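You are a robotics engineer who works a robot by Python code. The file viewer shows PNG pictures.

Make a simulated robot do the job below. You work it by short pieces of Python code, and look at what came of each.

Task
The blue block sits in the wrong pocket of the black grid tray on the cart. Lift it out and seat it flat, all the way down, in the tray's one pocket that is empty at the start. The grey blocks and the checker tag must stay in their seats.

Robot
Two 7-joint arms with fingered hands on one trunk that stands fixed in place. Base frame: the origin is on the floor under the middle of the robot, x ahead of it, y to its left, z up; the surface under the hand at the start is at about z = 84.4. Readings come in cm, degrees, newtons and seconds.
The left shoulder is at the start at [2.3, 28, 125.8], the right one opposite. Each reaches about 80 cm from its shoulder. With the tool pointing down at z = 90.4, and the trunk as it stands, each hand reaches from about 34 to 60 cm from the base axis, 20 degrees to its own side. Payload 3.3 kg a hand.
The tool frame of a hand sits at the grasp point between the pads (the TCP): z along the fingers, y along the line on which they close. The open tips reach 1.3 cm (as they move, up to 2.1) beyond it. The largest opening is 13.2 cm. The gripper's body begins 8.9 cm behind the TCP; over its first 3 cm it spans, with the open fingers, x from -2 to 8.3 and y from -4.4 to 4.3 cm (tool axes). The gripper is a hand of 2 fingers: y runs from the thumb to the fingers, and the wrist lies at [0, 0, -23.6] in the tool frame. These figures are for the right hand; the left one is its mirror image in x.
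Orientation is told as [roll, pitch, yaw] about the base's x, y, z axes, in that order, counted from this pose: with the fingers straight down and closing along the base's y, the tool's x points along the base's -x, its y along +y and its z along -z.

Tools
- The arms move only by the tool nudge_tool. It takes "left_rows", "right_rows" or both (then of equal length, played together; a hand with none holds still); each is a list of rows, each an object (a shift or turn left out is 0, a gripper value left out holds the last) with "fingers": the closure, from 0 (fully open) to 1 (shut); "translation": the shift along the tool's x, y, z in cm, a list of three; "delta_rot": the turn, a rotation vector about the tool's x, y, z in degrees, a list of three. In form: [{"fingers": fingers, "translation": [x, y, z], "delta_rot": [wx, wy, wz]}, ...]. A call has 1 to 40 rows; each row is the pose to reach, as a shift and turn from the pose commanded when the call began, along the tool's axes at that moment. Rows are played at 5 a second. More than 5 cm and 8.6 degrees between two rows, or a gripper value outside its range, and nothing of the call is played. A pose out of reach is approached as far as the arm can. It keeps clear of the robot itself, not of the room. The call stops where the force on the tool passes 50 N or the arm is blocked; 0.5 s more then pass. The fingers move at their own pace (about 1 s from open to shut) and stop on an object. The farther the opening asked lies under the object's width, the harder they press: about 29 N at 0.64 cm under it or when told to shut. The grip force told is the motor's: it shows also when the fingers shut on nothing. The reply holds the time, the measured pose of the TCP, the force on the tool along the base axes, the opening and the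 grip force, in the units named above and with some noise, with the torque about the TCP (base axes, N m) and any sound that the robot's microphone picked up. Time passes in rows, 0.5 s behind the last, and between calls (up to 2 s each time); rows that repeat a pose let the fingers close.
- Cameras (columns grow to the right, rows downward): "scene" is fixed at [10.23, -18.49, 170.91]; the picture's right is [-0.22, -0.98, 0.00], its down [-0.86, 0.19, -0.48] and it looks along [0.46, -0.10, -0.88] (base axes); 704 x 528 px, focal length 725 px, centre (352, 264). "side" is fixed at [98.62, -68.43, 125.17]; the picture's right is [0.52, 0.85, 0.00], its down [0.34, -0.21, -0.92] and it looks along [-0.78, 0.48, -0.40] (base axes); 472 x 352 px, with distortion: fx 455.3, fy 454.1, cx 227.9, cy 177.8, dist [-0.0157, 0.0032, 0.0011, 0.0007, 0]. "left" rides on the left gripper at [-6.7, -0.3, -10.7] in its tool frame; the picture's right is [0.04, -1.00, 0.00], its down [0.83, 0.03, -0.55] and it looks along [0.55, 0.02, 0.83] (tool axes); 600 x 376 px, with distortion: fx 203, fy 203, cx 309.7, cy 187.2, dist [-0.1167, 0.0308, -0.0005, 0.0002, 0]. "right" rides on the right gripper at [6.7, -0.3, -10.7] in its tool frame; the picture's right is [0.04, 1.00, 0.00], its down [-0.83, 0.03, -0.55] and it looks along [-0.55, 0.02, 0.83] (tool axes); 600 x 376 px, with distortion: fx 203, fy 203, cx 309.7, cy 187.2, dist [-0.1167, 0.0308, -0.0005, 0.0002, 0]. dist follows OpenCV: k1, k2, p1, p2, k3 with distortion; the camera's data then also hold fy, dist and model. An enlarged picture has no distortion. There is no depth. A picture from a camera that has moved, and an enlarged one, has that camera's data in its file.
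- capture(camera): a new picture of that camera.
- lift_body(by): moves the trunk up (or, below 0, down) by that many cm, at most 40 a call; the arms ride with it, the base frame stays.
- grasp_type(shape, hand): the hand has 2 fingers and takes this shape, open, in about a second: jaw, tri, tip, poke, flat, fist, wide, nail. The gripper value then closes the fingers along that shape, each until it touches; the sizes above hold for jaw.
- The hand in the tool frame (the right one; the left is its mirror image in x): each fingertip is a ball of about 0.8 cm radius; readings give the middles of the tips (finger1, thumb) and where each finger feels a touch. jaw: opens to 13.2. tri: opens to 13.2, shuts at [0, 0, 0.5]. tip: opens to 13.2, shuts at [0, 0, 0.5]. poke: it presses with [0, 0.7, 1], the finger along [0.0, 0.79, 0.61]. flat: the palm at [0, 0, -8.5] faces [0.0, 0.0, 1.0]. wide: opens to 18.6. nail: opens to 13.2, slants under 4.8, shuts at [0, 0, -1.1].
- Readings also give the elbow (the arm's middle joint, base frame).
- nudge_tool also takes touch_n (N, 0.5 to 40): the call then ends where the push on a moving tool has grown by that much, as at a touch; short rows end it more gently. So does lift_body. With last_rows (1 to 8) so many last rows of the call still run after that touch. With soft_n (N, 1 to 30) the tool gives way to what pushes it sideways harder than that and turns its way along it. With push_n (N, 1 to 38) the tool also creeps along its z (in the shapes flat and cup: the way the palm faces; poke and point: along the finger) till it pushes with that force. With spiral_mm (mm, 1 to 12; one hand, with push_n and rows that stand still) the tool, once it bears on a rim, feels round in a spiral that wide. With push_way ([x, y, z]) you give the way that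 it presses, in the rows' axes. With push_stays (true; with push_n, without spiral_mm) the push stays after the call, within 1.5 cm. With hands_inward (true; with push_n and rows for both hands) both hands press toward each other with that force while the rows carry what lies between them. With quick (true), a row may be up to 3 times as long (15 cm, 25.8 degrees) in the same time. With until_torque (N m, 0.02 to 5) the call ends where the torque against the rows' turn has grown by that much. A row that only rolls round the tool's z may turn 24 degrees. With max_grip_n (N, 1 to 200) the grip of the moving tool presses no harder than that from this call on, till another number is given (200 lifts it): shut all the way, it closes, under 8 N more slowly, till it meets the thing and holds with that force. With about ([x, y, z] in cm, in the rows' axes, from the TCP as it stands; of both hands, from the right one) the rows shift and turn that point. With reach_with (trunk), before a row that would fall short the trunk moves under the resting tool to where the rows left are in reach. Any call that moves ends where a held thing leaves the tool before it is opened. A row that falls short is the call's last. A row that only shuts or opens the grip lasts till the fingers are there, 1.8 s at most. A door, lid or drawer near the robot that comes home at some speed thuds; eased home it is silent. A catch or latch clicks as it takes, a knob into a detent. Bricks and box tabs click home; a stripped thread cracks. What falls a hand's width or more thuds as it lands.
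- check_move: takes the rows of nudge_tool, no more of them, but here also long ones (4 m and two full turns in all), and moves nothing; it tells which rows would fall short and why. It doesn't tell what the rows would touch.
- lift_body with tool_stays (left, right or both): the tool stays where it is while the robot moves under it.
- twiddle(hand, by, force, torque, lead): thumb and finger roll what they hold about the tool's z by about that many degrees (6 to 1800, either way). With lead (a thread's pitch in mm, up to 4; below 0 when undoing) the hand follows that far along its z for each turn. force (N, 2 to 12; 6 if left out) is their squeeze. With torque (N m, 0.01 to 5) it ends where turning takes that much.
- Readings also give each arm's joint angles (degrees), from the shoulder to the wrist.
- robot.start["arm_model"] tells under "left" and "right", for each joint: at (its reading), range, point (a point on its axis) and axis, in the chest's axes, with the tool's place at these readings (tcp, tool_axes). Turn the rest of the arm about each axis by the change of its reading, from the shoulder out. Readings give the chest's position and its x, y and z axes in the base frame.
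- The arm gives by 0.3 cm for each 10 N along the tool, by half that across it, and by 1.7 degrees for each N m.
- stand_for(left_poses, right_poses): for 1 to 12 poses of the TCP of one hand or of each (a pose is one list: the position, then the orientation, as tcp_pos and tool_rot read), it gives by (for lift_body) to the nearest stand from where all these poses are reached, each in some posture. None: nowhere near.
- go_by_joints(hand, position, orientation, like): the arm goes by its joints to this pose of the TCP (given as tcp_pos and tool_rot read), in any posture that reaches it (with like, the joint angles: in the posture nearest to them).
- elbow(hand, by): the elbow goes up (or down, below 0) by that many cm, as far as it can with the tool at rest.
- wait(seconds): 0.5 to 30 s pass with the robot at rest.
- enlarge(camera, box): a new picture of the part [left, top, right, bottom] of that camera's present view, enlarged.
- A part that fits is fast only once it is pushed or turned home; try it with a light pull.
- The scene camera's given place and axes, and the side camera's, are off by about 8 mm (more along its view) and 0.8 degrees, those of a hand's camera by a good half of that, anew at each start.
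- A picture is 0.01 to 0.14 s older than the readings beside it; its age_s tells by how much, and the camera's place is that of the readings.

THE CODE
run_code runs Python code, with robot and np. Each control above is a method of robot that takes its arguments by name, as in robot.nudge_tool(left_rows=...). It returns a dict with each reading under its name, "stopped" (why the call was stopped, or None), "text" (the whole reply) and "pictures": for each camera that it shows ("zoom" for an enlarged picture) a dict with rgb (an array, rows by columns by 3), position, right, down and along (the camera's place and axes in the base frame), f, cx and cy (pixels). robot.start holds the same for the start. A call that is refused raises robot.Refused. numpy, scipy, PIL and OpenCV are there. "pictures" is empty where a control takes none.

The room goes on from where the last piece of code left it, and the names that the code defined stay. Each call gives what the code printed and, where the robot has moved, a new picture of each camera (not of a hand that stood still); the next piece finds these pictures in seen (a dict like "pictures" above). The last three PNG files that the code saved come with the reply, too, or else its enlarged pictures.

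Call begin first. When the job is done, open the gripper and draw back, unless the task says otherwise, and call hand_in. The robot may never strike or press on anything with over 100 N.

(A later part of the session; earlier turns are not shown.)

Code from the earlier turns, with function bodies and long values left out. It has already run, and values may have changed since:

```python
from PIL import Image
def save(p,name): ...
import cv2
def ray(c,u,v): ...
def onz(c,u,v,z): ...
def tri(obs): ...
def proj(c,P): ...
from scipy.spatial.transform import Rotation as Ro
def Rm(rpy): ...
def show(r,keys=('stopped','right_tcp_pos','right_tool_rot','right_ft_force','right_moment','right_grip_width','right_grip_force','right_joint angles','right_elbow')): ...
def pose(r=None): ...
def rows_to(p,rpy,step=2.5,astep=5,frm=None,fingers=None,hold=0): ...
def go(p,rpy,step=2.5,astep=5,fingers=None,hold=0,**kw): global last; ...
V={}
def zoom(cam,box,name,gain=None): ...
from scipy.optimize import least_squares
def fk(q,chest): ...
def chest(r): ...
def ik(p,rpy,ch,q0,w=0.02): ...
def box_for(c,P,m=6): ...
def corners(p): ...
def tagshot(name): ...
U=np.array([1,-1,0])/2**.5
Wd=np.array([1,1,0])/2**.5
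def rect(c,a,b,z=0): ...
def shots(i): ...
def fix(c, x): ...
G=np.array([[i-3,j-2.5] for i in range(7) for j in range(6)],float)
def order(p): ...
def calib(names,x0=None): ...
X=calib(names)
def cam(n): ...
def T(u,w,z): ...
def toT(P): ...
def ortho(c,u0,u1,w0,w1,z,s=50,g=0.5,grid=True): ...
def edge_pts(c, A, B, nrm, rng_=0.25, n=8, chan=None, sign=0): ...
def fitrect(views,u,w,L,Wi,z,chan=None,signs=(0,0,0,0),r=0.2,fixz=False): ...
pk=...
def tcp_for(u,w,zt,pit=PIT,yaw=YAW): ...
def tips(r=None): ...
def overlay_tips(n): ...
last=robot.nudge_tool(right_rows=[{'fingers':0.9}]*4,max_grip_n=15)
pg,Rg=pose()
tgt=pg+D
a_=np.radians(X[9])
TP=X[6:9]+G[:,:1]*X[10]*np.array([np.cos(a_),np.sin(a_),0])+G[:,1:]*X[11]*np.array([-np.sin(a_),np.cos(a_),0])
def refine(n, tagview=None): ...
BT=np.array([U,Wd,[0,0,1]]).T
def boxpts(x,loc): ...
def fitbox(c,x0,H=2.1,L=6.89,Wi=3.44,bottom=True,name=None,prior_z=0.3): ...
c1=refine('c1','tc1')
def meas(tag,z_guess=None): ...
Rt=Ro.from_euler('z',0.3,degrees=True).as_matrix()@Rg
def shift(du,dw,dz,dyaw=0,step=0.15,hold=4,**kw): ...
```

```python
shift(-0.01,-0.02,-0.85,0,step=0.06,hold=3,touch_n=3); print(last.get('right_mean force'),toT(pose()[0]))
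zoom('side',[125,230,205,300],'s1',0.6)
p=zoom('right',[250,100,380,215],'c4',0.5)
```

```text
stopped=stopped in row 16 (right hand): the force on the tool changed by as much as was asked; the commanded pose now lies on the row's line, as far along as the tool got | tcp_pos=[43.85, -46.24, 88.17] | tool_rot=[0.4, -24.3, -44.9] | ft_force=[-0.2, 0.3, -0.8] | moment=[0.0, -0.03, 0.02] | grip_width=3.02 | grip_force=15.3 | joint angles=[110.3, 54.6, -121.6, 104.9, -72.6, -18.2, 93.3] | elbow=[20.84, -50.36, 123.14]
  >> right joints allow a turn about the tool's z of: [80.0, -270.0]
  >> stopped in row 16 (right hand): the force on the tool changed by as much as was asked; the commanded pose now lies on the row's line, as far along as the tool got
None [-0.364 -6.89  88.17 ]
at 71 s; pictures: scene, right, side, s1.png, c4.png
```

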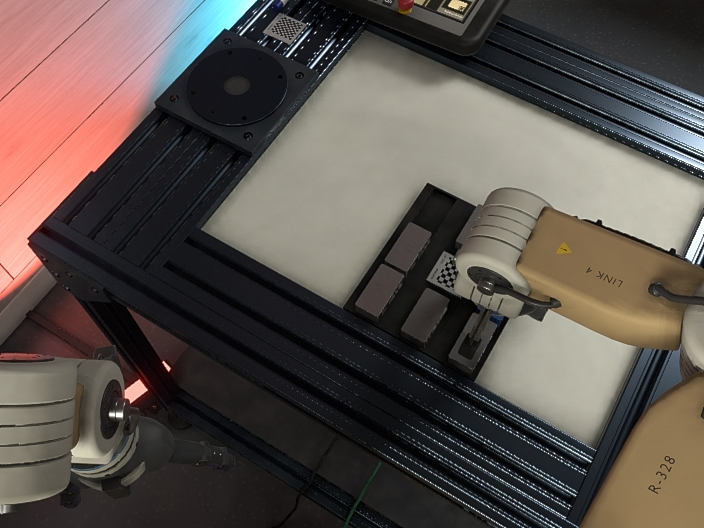

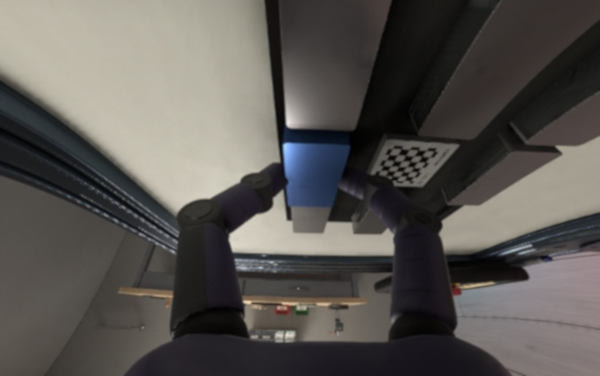

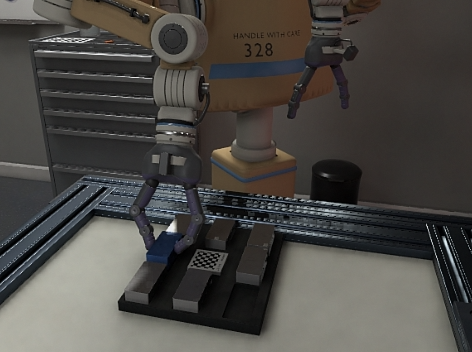

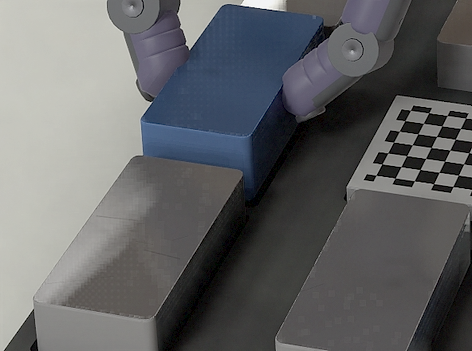

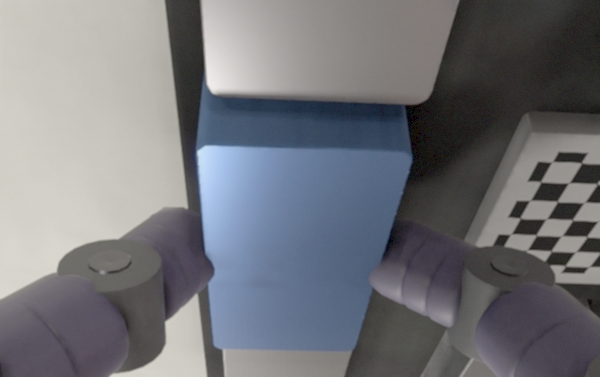

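```python
AIM=np.array([-0.35,-6.66])
last=robot.wait(seconds=1); show(last); print(last.get('right_mean force'),toT(pose()[0]))
t=toT(pose()[0])
shift(AIM[0]-t[0],AIM[1]-t[1],0.03,0,step=0.05,hold=5); print(last.get('right_mean force'),toT(pose()[0]))
zoom('side',[125,230,205,300],'s1',0.6)
```

```text
stopped=None | tcp_pos=[43.86, -46.23, 88.17] | tool_rot=[0.4, -24.3, -44.9] | ft_force=[-0.3, -0.4, 0.4] | moment=[0.0, 0.02, -0.01] | grip_width=3.02 | grip_force=15.1 | joint angles=[110.3, 54.5, -121.6, 104.9, -72.6, -18.2, 93.3] | elbow=[20.84, -50.36, 123.14]
[-0.32, -0.03, 0.19] [-0.364 -6.876 88.17 ]
stopped=None | tcp_pos=[43.99, -46.04, 88.26] | tool_rot=[0.4, -24.3, -44.9] | ft_force=[-0.3, 0.3, -1.4] | moment=[0.02, 0.0, -0.02] | grip_width=2.95 | grip_force=15.0 | joint angles=[110.2, 54.3, -121.5, 104.7, -72.5, -18.1, 93.4] | elbow=[21.14, -50.0, 122.99]
  >> right joints allow a turn about the tool's z of: [80.0, -270.0]
[-0.05, 0.17, -0.94] [-0.406 -6.649 88.26 ]
at 74 s; pictures: scene, side, s1.png
```

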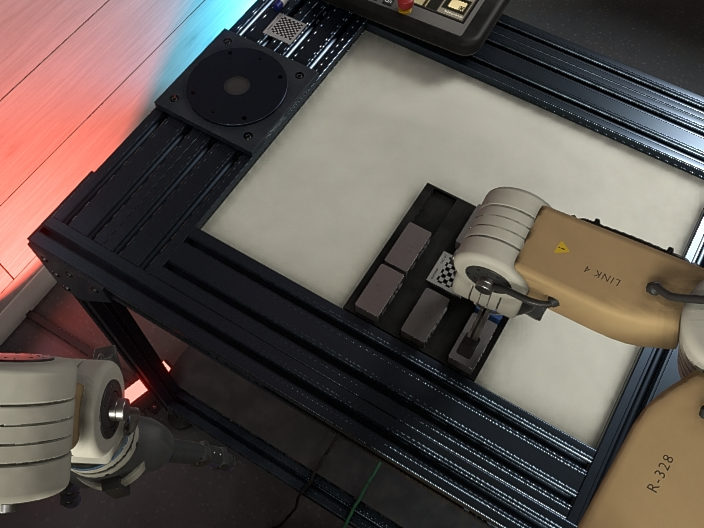

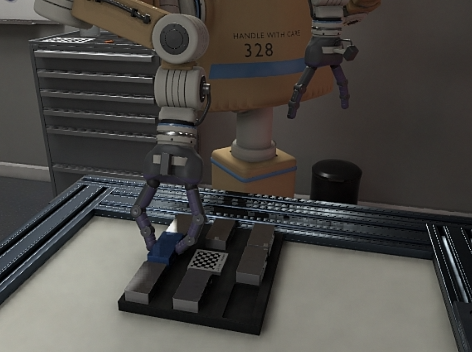

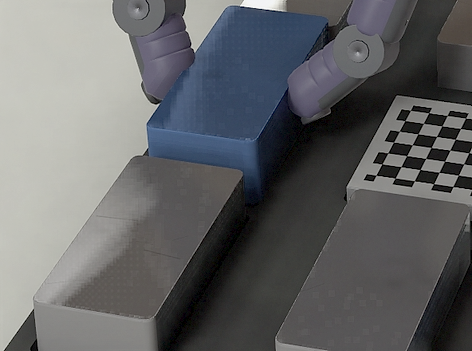

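```python
for i in range(6):
    t=toT(pose()[0])
    shift(np.clip(AIM[0]-t[0],-.1,.1)*0.7,np.clip(AIM[1]-t[1],-.1,.1)*0.7,-0.16,0,step=0.06,hold=4,touch_n=5)
    F=last.get('right_mean force'); print('   F',F,toT(pose()[0]))
    if last['stopped'] or (F and F[2]>1.5): break
zoom('side',[125,230,205,300],'s1',0.6)
p=zoom('right',[250,100,380,215],'c5',0.5)
```

```text
stopped=None | tcp_pos=[44.08, -46.0, 88.03] | tool_rot=[0.4, -24.2, -44.9] | ft_force=[-0.7, -0.1, -0.9] | moment=[0.01, 0.02, 0.01] | grip_width=2.95 | grip_force=14.6 | joint angles=[110.0, 54.1, -121.6, 104.5, -72.4, -18.2, 93.3] | elbow=[20.89, -50.27, 122.85]
  >> right joints allow a turn about the tool's z of: [80.0, -270.0]
   F [-0.27, -0.41, -0.6] [-0.371 -6.558 88.03 ]
stopped=None | tcp_pos=[44.04, -46.1, 87.93] | tool_rot=[0.4, -24.2, -44.9] | ft_force=[-0.7, -0.8, -0.5] | moment=[-0.03, 0.04, -0.01] | grip_width=2.95 | grip_force=14.9 | joint angles=[109.8, 54.0, -121.6, 104.3, -72.2, -18.2, 93.2] | elbow=[21.21, -50.22, 123.0]
  >> right joints allow a turn about the tool's z of: [80.0, -270.0]
   F [-0.07, -0.67, -0.06] [-0.328 -6.657 87.93 ]
stopped=None | tcp_pos=[44.04, -46.02, 87.87] | tool_rot=[0.4, -24.3, -44.9] | ft_force=[1.5, -1.7, 2.1] | moment=[-0.01, 0.04, -0.01] | grip_width=2.98 | grip_force=14.9 | joint angles=[109.6, 54.1, -121.6, 104.3, -72.1, -18.4, 93.2] | elbow=[21.33, -50.15, 122.7]
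  >> right joints allow a turn about the tool's z of: [80.0, -270.0]
   F [0.58, -1.53, 2.38] [-0.385 -6.6   87.87 ]
at 79 s; pictures: scene, side, s1.png, c5.png
```

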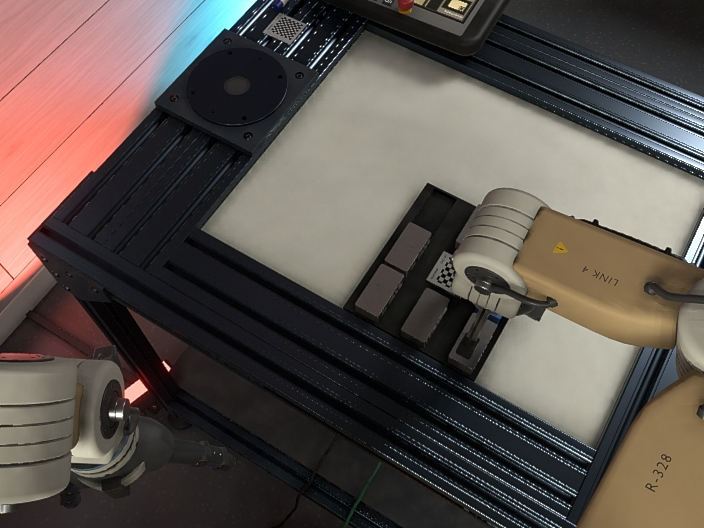

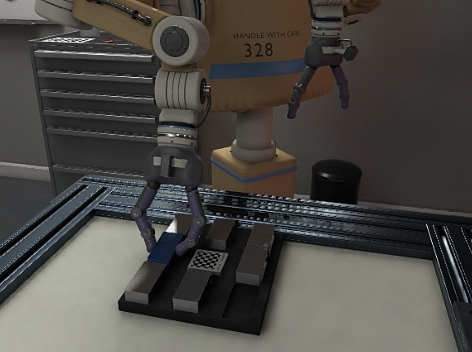

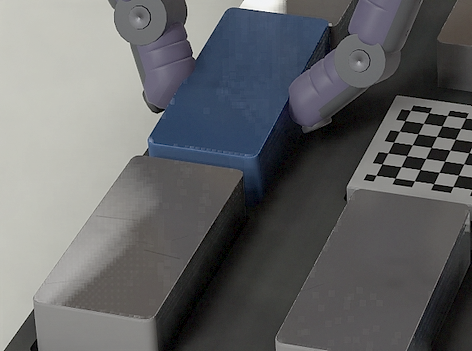

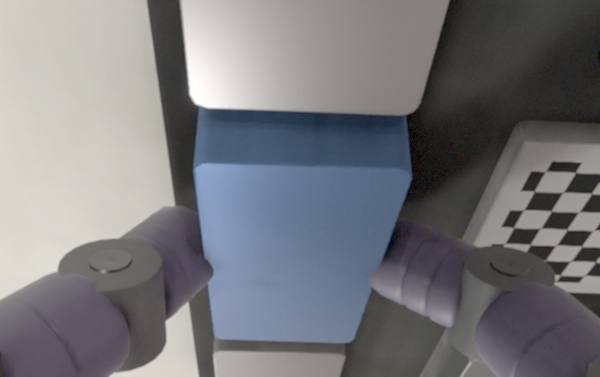

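```python
c=robot.capture(camera='right')['pictures']['right']
zoom('right',[345,120,470,200],'tc5')
c5=refine('c5','tc5')
x5=fitbox(c5,[0.0,-6.33,88.2,0,6,-0.2],H=2.27,bottom=False,name='f5',prior_z=0.1)
print(toT(boxpts(x5,[[-3.445,0,-2.27],[3.445,0,-2.27]])), pk[0]-pk[2]/2,pk[0]+pk[2]/2)
zoom('scene',[455,275,535,345],'sc5',0.5)
```

```text
no tag
u,w,z,roll,pitch,yaw,H [-0.031 -6.199 88.175 -0.389  4.65   0.143  2.27 ] mad px 0.18
[[-3.648 -6.223 86.192]
 [ 3.219 -6.206 85.634]] -3.629724989146013 3.5046676578450664
at 79 s; pictures: tc5.png, f5.png, sc5.png
```

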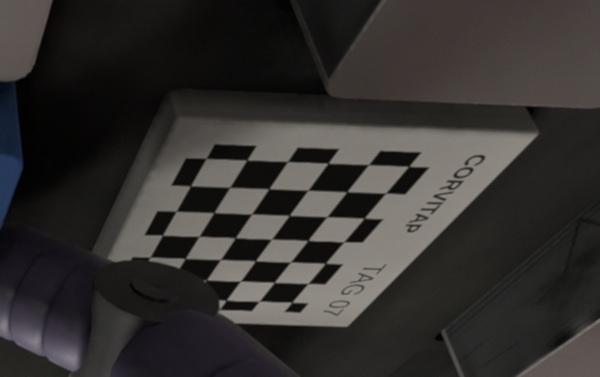

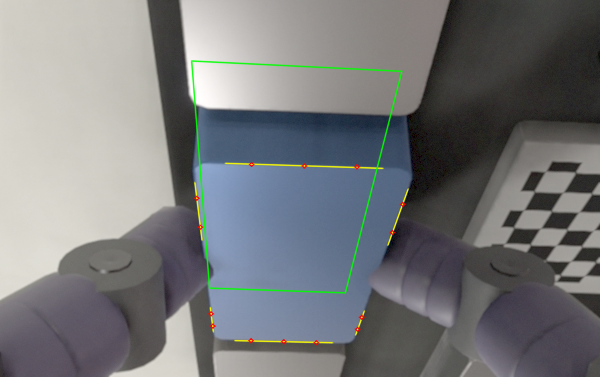

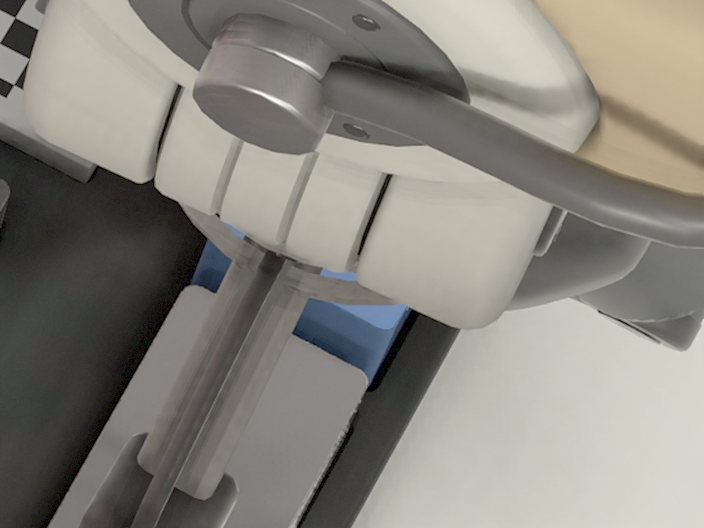

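```python
shift(0.16,-0.04,0.10,0,step=0.05,hold=5); print(last.get('right_mean force'),toT(pose()[0]))
p=zoom('right',[250,100,380,215],'c6',0.5)
x6=fitbox(cam('c6'),[0.1,-6.25,88.2,0,4,-0.2],H=2.27,bottom=False,name='f6',prior_z=0.1)
print(toT(boxpts(x6,[[-3.445,0,-2.27],[3.445,0,-2.27]])))
zoom('side',[125,230,205,300],'s1',0.6)
```

```text
stopped=None | tcp_pos=[44.02, -46.19, 87.85] | tool_rot=[0.4, -24.3, -44.9] | ft_force=[0.2, 0.5, -2.1] | moment=[0.03, 0.03, 0.0] | grip_width=2.96 | grip_force=15.0 | joint angles=[109.7, 54.4, -121.6, 104.1, -71.9, -18.4, 92.7] | elbow=[20.92, -50.42, 122.99]
  >> right joints allow a turn about the tool's z of: [80.0, -270.0]
[0.01, 0.07, -1.53] [-0.279 -6.734 87.85 ]
u,w,z,roll,pitch,yaw,H [ 0.147 -6.219 88.156 -0.155 -0.242  0.217  2.27 ] mad px 0.08
[[-3.288 -6.238 85.872]
 [ 3.602 -6.212 85.901]]
at 81 s; pictures: scene, side, c6.png, f6.png, s1.png
```

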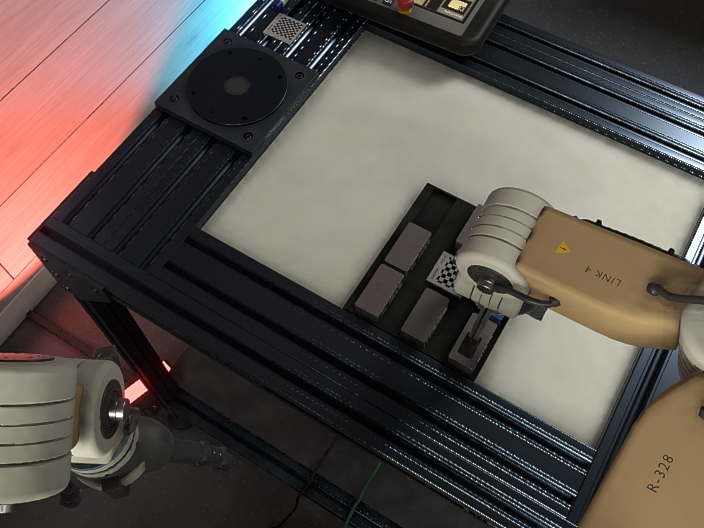

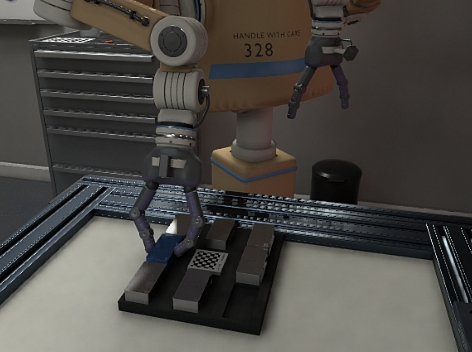

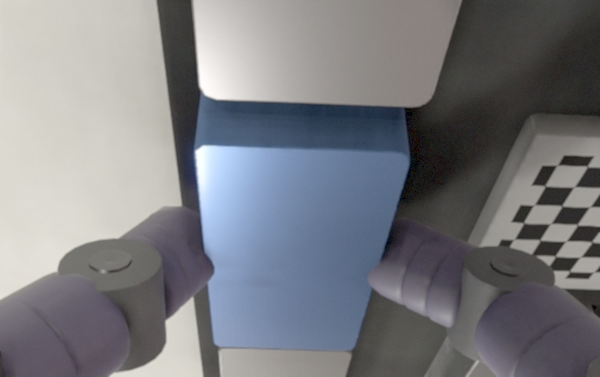

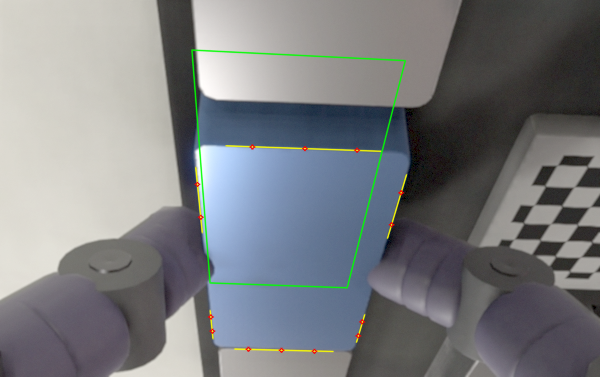

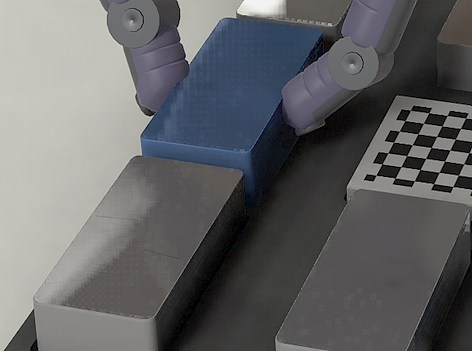

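```python
AIM=np.array([-0.29,-6.72])
for i in range(5):
    t=toT(pose()[0])
    shift(np.clip(AIM[0]-t[0],-.1,.1)*0.6,np.clip(AIM[1]-t[1],-.1,.1)*0.6,-0.13,0,step=0.05,hold=4,touch_n=6)
    F=last.get('right_mean force'); print('   F',F,toT(pose()[0]))
    if last['stopped'] or (F and F[2]>1.5): break
p=zoom('right',[250,100,380,215],'c7',0.5)
x7=fitbox(cam('c7'),[0.1,-6.25,87.87,0,0,-0.2],H=2.27,bottom=False,name='f7',prior_z=0.1)
zoom('side',[125,230,205,300],'s1',0.6)
```

```text
stopped=None | tcp_pos=[44.2, -46.34, 87.66] | tool_rot=[0.4, -24.3, -44.9] | ft_force=[-0.5, 0.7, -0.6] | moment=[0.0, -0.01, 0.02] | grip_width=2.96 | grip_force=14.7 | joint angles=[109.5, 54.5, -121.6, 104.2, -71.8, -18.5, 92.8] | elbow=[20.92, -50.07, 122.83]
  >> right joints allow a turn about the tool's z of: [80.0, -270.0]
   F [0.07, 0.31, -1.07] [-0.046 -6.713 87.66 ]
stopped=None | tcp_pos=[44.0, -46.25, 87.69] | tool_rot=[0.4, -24.3, -44.9] | ft_force=[1.0, 0.8, 0.0] | moment=[0.0, -0.01, -0.02] | grip_width=2.96 | grip_force=14.9 | joint angles=[109.3, 54.5, -121.6, 104.3, -71.7, -18.7, 92.9] | elbow=[20.92, -50.07, 122.83]
  >> right joints allow a turn about the tool's z of: [80.0, -270.0]
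   F [1.03, 0.72, -0.53] [-0.251 -6.791 87.69 ]
stopped=None | tcp_pos=[44.03, -46.23, 87.64] | tool_rot=[0.4, -24.2, -44.9] | ft_force=[-0.8, -0.4, 3.3] | moment=[-0.06, 0.01, -0.04] | grip_width=2.96 | grip_force=14.5 | joint angles=[109.1, 54.3, -121.6, 104.0, -71.7, -18.7, 92.8] | elbow=[21.16, -50.35, 122.58]
  >> right joints allow a turn about the tool's z of: [80.0, -270.0]
   F [-0.68, -0.34, 2.82] [-0.244 -6.756 87.64 ]
u,w,z,roll,pitch,yaw,H [-0.051 -6.427 87.823 -0.42  -0.46  -0.166  2.27 ] mad px 0.15
at 86 s; pictures: scene, side, c7.png, f7.png, s1.png
```

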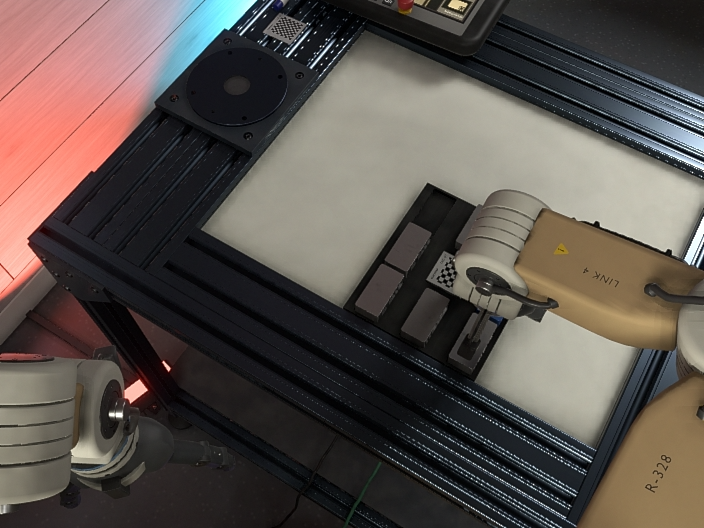

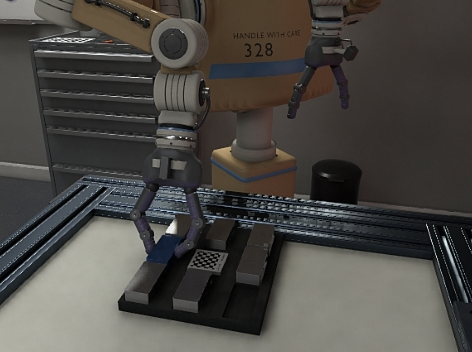

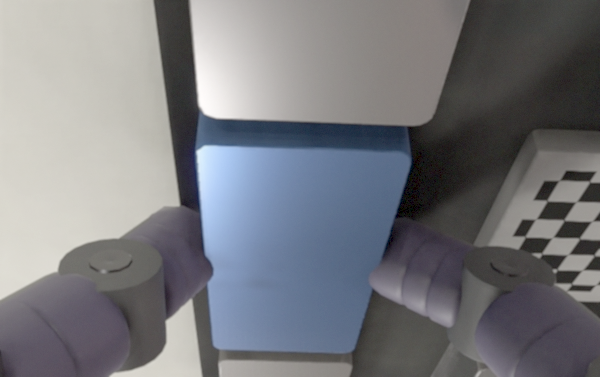

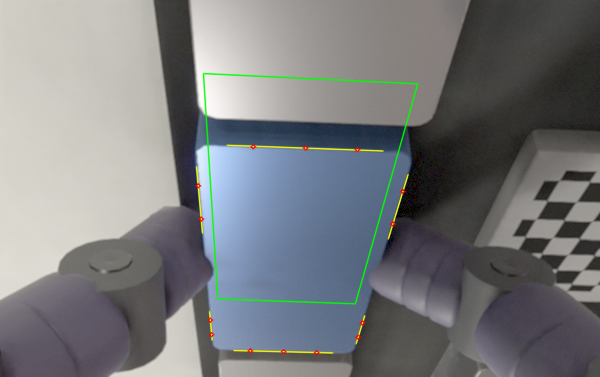

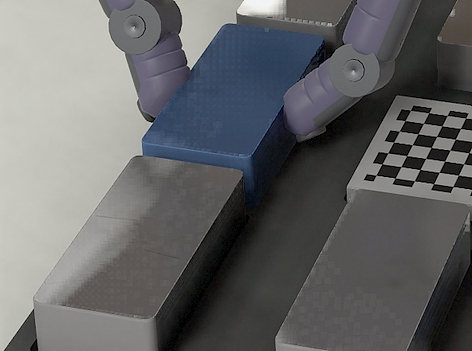

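```python
shift(0,0.02,0.06,0,step=0.05,hold=2); print(last.get('right_mean force'))
last=robot.nudge_tool(right_rows=[{'fingers':0.74},{'fingers':0.71},{'fingers':0.69},{'fingers':0.69},{'fingers':0.69},{'fingers':0.69}]); show(last); print(last.get('right_touch'),last.get('right_mean force'),tips())
zoom('side',[125,230,205,300],'s1',0.6)
p=zoom('right',[250,100,380,215],'c8',0.5)
```

```text
stopped=None | tcp_pos=[44.05, -46.2, 87.5] | tool_rot=[0.4, -24.1, -44.9] | ft_force=[-0.2, -0.9, 2.0] | moment=[0.02, -0.01, -0.03] | grip_width=3.04 | grip_force=14.7 | joint angles=[109.1, 54.3, -121.6, 104.0, -71.6, -18.7, 92.7] | elbow=[21.16, -50.35, 122.58]
  >> right joints allow a turn about the tool's z of: [80.0, -270.0]
[-0.56, -0.64, 2.41]
stopped=None | tcp_pos=[44.2, -46.12, 87.41] | tool_rot=[0.4, -24.1, -44.9] | ft_force=[-0.5, 0.4, 1.5] | moment=[-0.01, -0.01, 0.03] | grip_width=3.98 | grip_force=0.0 | joint angles=[109.0, 54.3, -121.6, 103.9, -71.4, -18.8, 92.7] | elbow=[21.4, -50.25, 122.61]
None [-0.33, -0.31, 0.79] [[-0.058 -3.844 86.982]
 [-0.036 -9.265 87.1  ]]
at 88 s; pictures: scene, right, side, s1.png, c8.png
```

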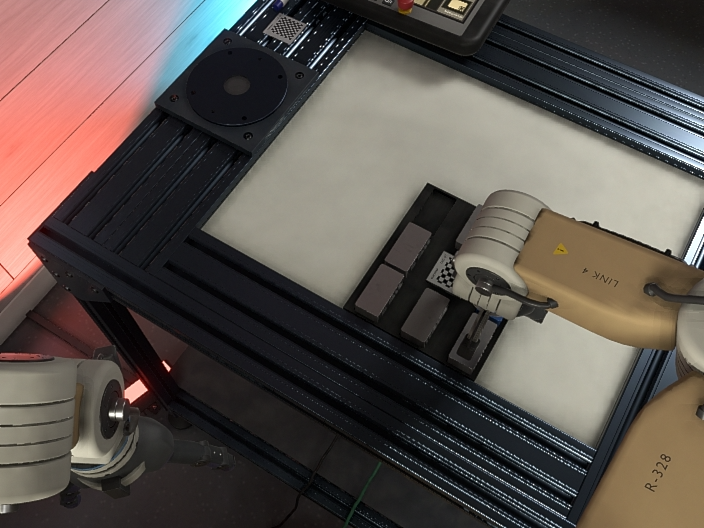

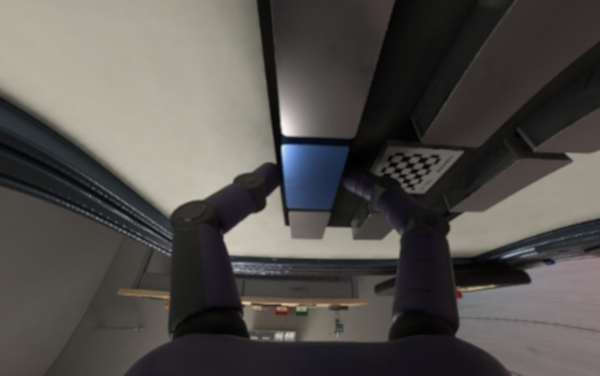

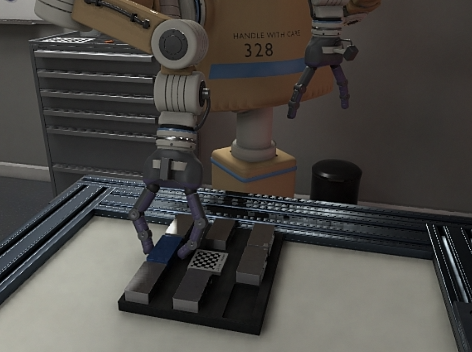

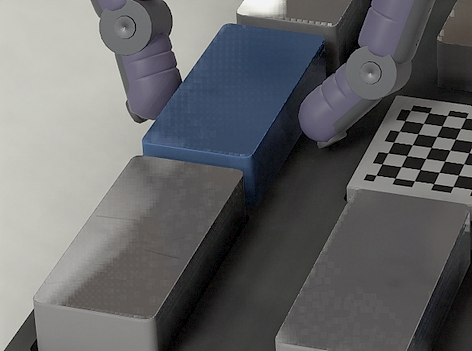

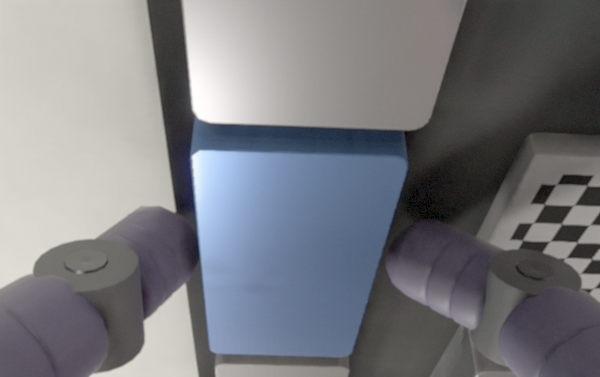

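```python
shift(0,-0.15,0.35,0,step=0.1,hold=1,fingers=0.66)
shift(0,0,2.2,0,step=0.3,hold=1); print(last.get('right_touch'))
go([43,-46,96],[0,-8,-45],step=1.0,hold=4)
last=robot.nudge_tool(right_rows=[{'fingers':0.0}]*5); show(last)
c=robot.capture(camera='right')['pictures']['right']
zoom('right',box_for(fix(c,X[:6]),[T(a*2.6,b*2.6,X[8]) for a in(-1,1) for b in(-1,1)],3),'te1')
zoom('right',box_for(fix(c,X[:6]),rect(T(0,-6.3,87.87),11.5,2.6,-1.5)),'e1',0.55)
ce=refine('e1','te1')
for u in (-7.55,-0.05,7.45):
    fitrect([(ce,[0,1,2,3])],u,-6.33,6.9,3.44,87.87,r=0.2,fixz=True)
zoom('side',[110,205,230,320],'s1',0.6)
```

```text
stopped=None | tcp_pos=[44.01, -46.32, 87.93] | tool_rot=[0.5, -24.1, -44.9] | ft_force=[-0.5, -1.0, 0.9] | moment=[0.0, -0.02, 0.03] | grip_width=4.57 | grip_force=0.0 | joint angles=[109.6, 54.7, -121.4, 104.4, -72.1, -18.6, 92.7] | elbow=[20.77, -50.21, 122.44]
  >> right joints allow a turn about the tool's z of: [80.0, -270.0]
stopped=None | tcp_pos=[43.96, -46.21, 90.1] | tool_rot=[0.4, -24.1, -44.9] | ft_force=[0.5, 0.4, -0.4] | moment=[-0.02, 0.04, 0.01] | grip_width=4.57 | grip_force=0.0 | joint angles=[112.6, 55.2, -120.0, 105.5, -75.6, -16.4, 93.1] | elbow=[20.7, -50.47, 123.82]
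  >> right joints allow a turn about the tool's z of: [80.0, -270.0]
None
stopped=None | tcp_pos=[43.23, -45.99, 95.92] | tool_rot=[0.1, -8.3, -45.0] | ft_force=[0.4, -0.4, -0.2] | moment=[-0.01, 0.02, -0.01] | grip_width=4.57 | grip_force=0.0 | joint angles=[124.5, 51.0, -124.7, 88.9, -80.3, 11.9, 78.7] | elbow=[20.3, -49.02, 127.89]
  >> right joints allow a turn about the tool's z of: [90.0, -250.0]
stopped=None | tcp_pos=[43.23, -46.0, 95.91] | tool_rot=[0.1, -8.3, -45.0] | ft_force=[0.1, 1.0, -0.1] | moment=[0.01, 0.01, -0.01] | grip_width=13.2 | grip_force=0.0 | joint angles=[124.5, 51.0, -124.7, 89.0, -80.3, 11.8, 78.7] | elbow=[20.3, -49.02, 127.89]
cam corr [-0.015 -0.071 -0.033  0.056 -0.034 -0.037] rms 0.64
u,w,L,W,yaw,z [-7.49  -6.313  7.046  3.493  0.223 87.87 ] mad 0.002
u,w,L,W,yaw,z [-0.015 -6.408  7.009  3.495  0.042 87.87 ] mad 0.002
u,w,L,W,yaw,z [ 7.408 -6.347  6.913  3.548 -0.283 87.87 ] mad 0.009
at 95 s; pictures: scene, right, side, te1.png, e1.png, s1.png
```

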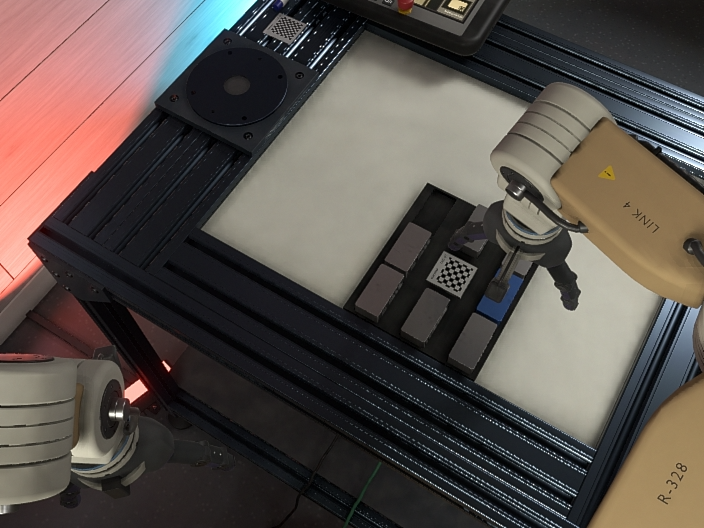

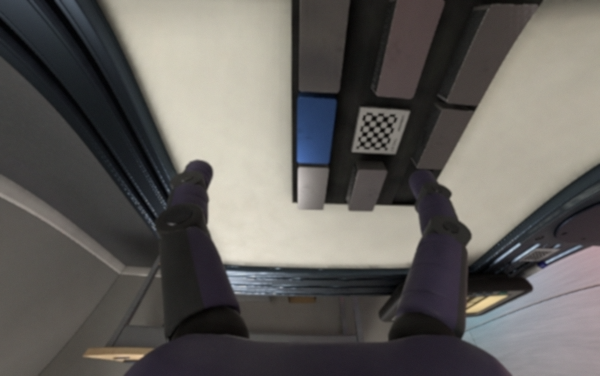

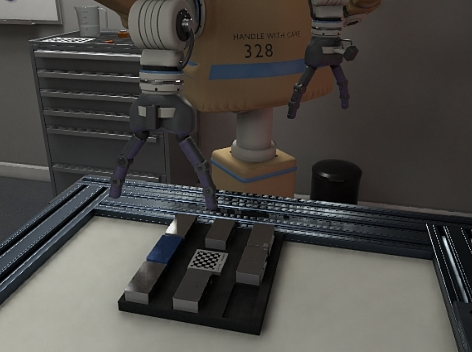

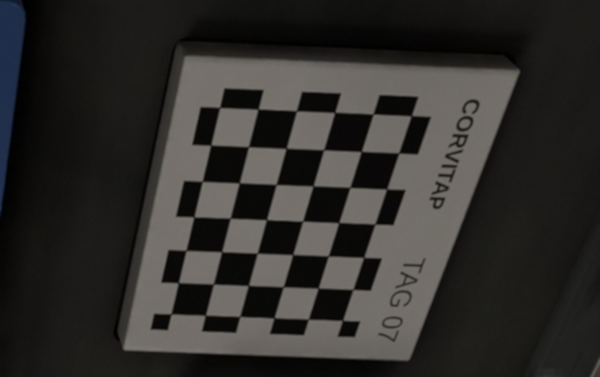

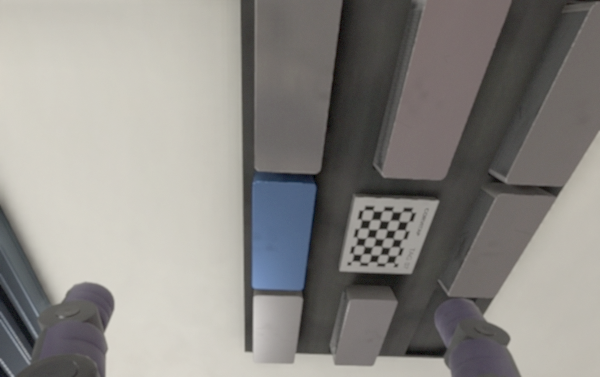

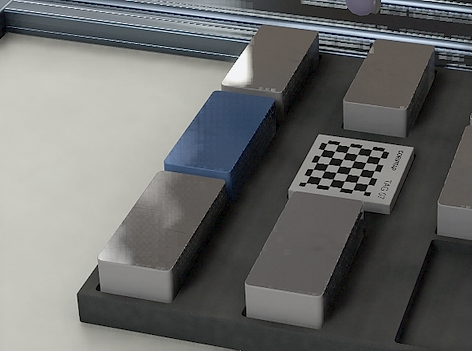

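```python
go([43,-50,104],[0,-20,-45],step=1.5,hold=2)
last=robot.lift_body(by=10); show(last)
robot.wait(seconds=2)
a=zoom('scene',[335,175,560,385],'end_scene',0.6); b=zoom('side',[105,205,295,345],'end_side',0.6)
def df(p,q): return np.clip(np.abs(cv2.GaussianBlur(p['rgb'],(5,5),0).astype(int)-cv2.GaussianBlur(q['rgb'],(5,5),0))*4,0,255).astype(np.uint8)
d1=df(a,V['ref_scene']); d2=cv2.resize(df(b,V['ref_side']),(710,528))
Image.fromarray(np.hstack([d1,d2])).save('diff.png')
```

```text
stopped=None | tcp_pos=[42.81, -49.99, 103.93] | tool_rot=[0.0, -19.7, -44.8] | ft_force=[0.0, 0.6, -0.4] | moment=[0.02, -0.01, 0.03] | grip_width=13.2 | grip_force=0.1 | joint angles=[143.4, 52.1, -135.1, 96.4, -82.2, 9.0, 79.2] | elbow=[16.01, -49.95, 132.64]
  >> right joints allow a turn about the tool's z of: [90.0, -250.0]
stopped=None | tcp_pos=[42.93, -50.12, 113.8] | tool_rot=[-0.1, -19.7, -44.8] | ft_force=[-0.1, -0.4, 0.6] | moment=[-0.02, 0.01, 0.0] | grip_width=13.2 | grip_force=0.1 | joint angles=[140.1, 52.2, -131.9, 94.6, -84.0, 8.2, 78.1] | elbow=[16.23, -49.75, 142.1]
at 101 s; pictures: scene, right, left, side, end_scene.png, end_side.png, diff.png
```

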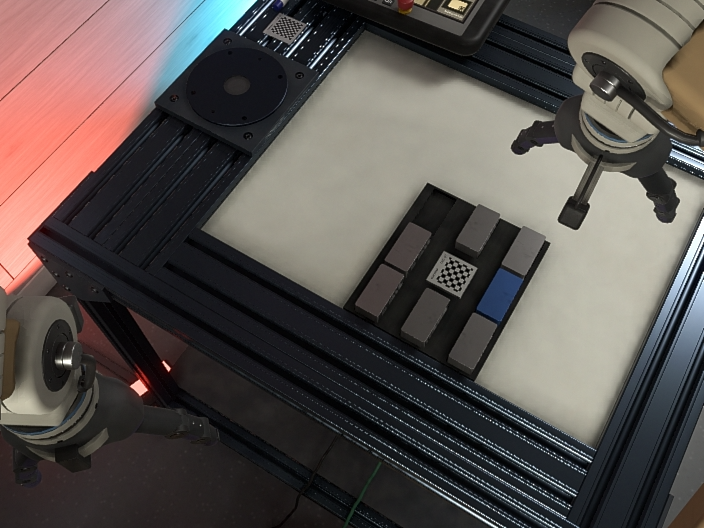

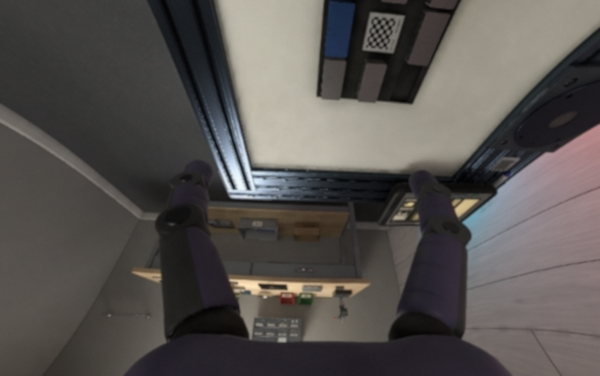

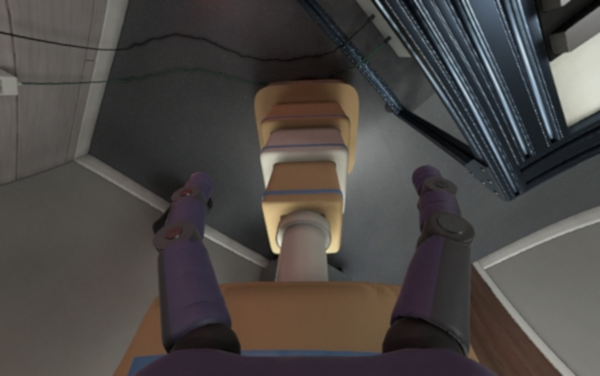

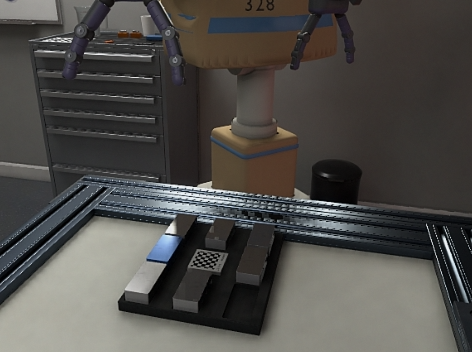

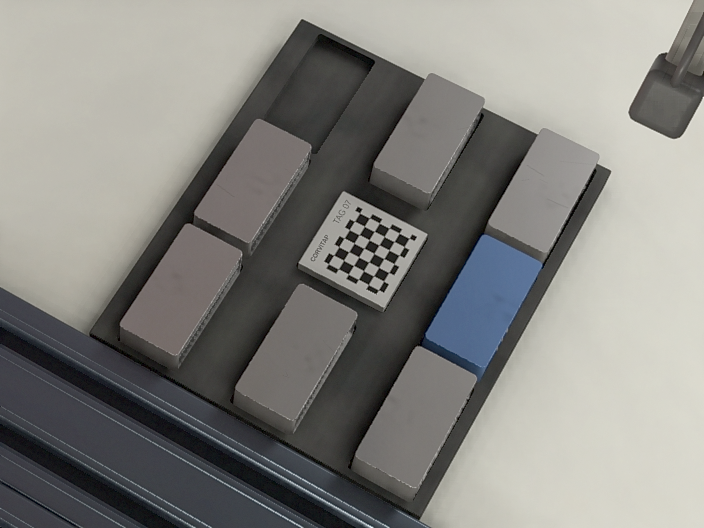

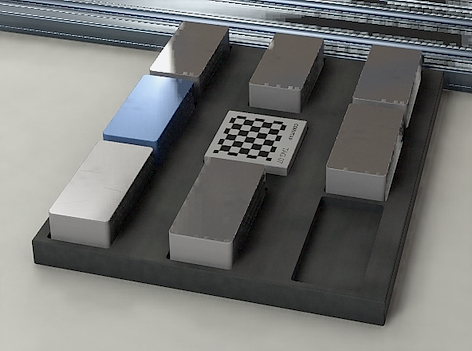

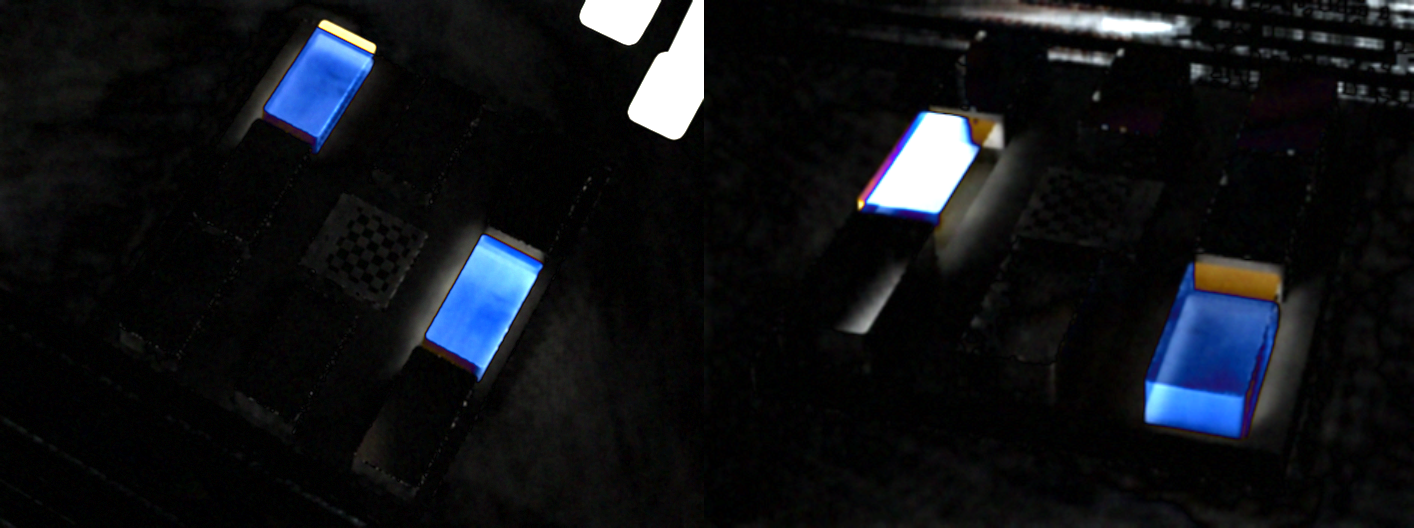

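Request:
hand_in()

```text
Handed in.
```

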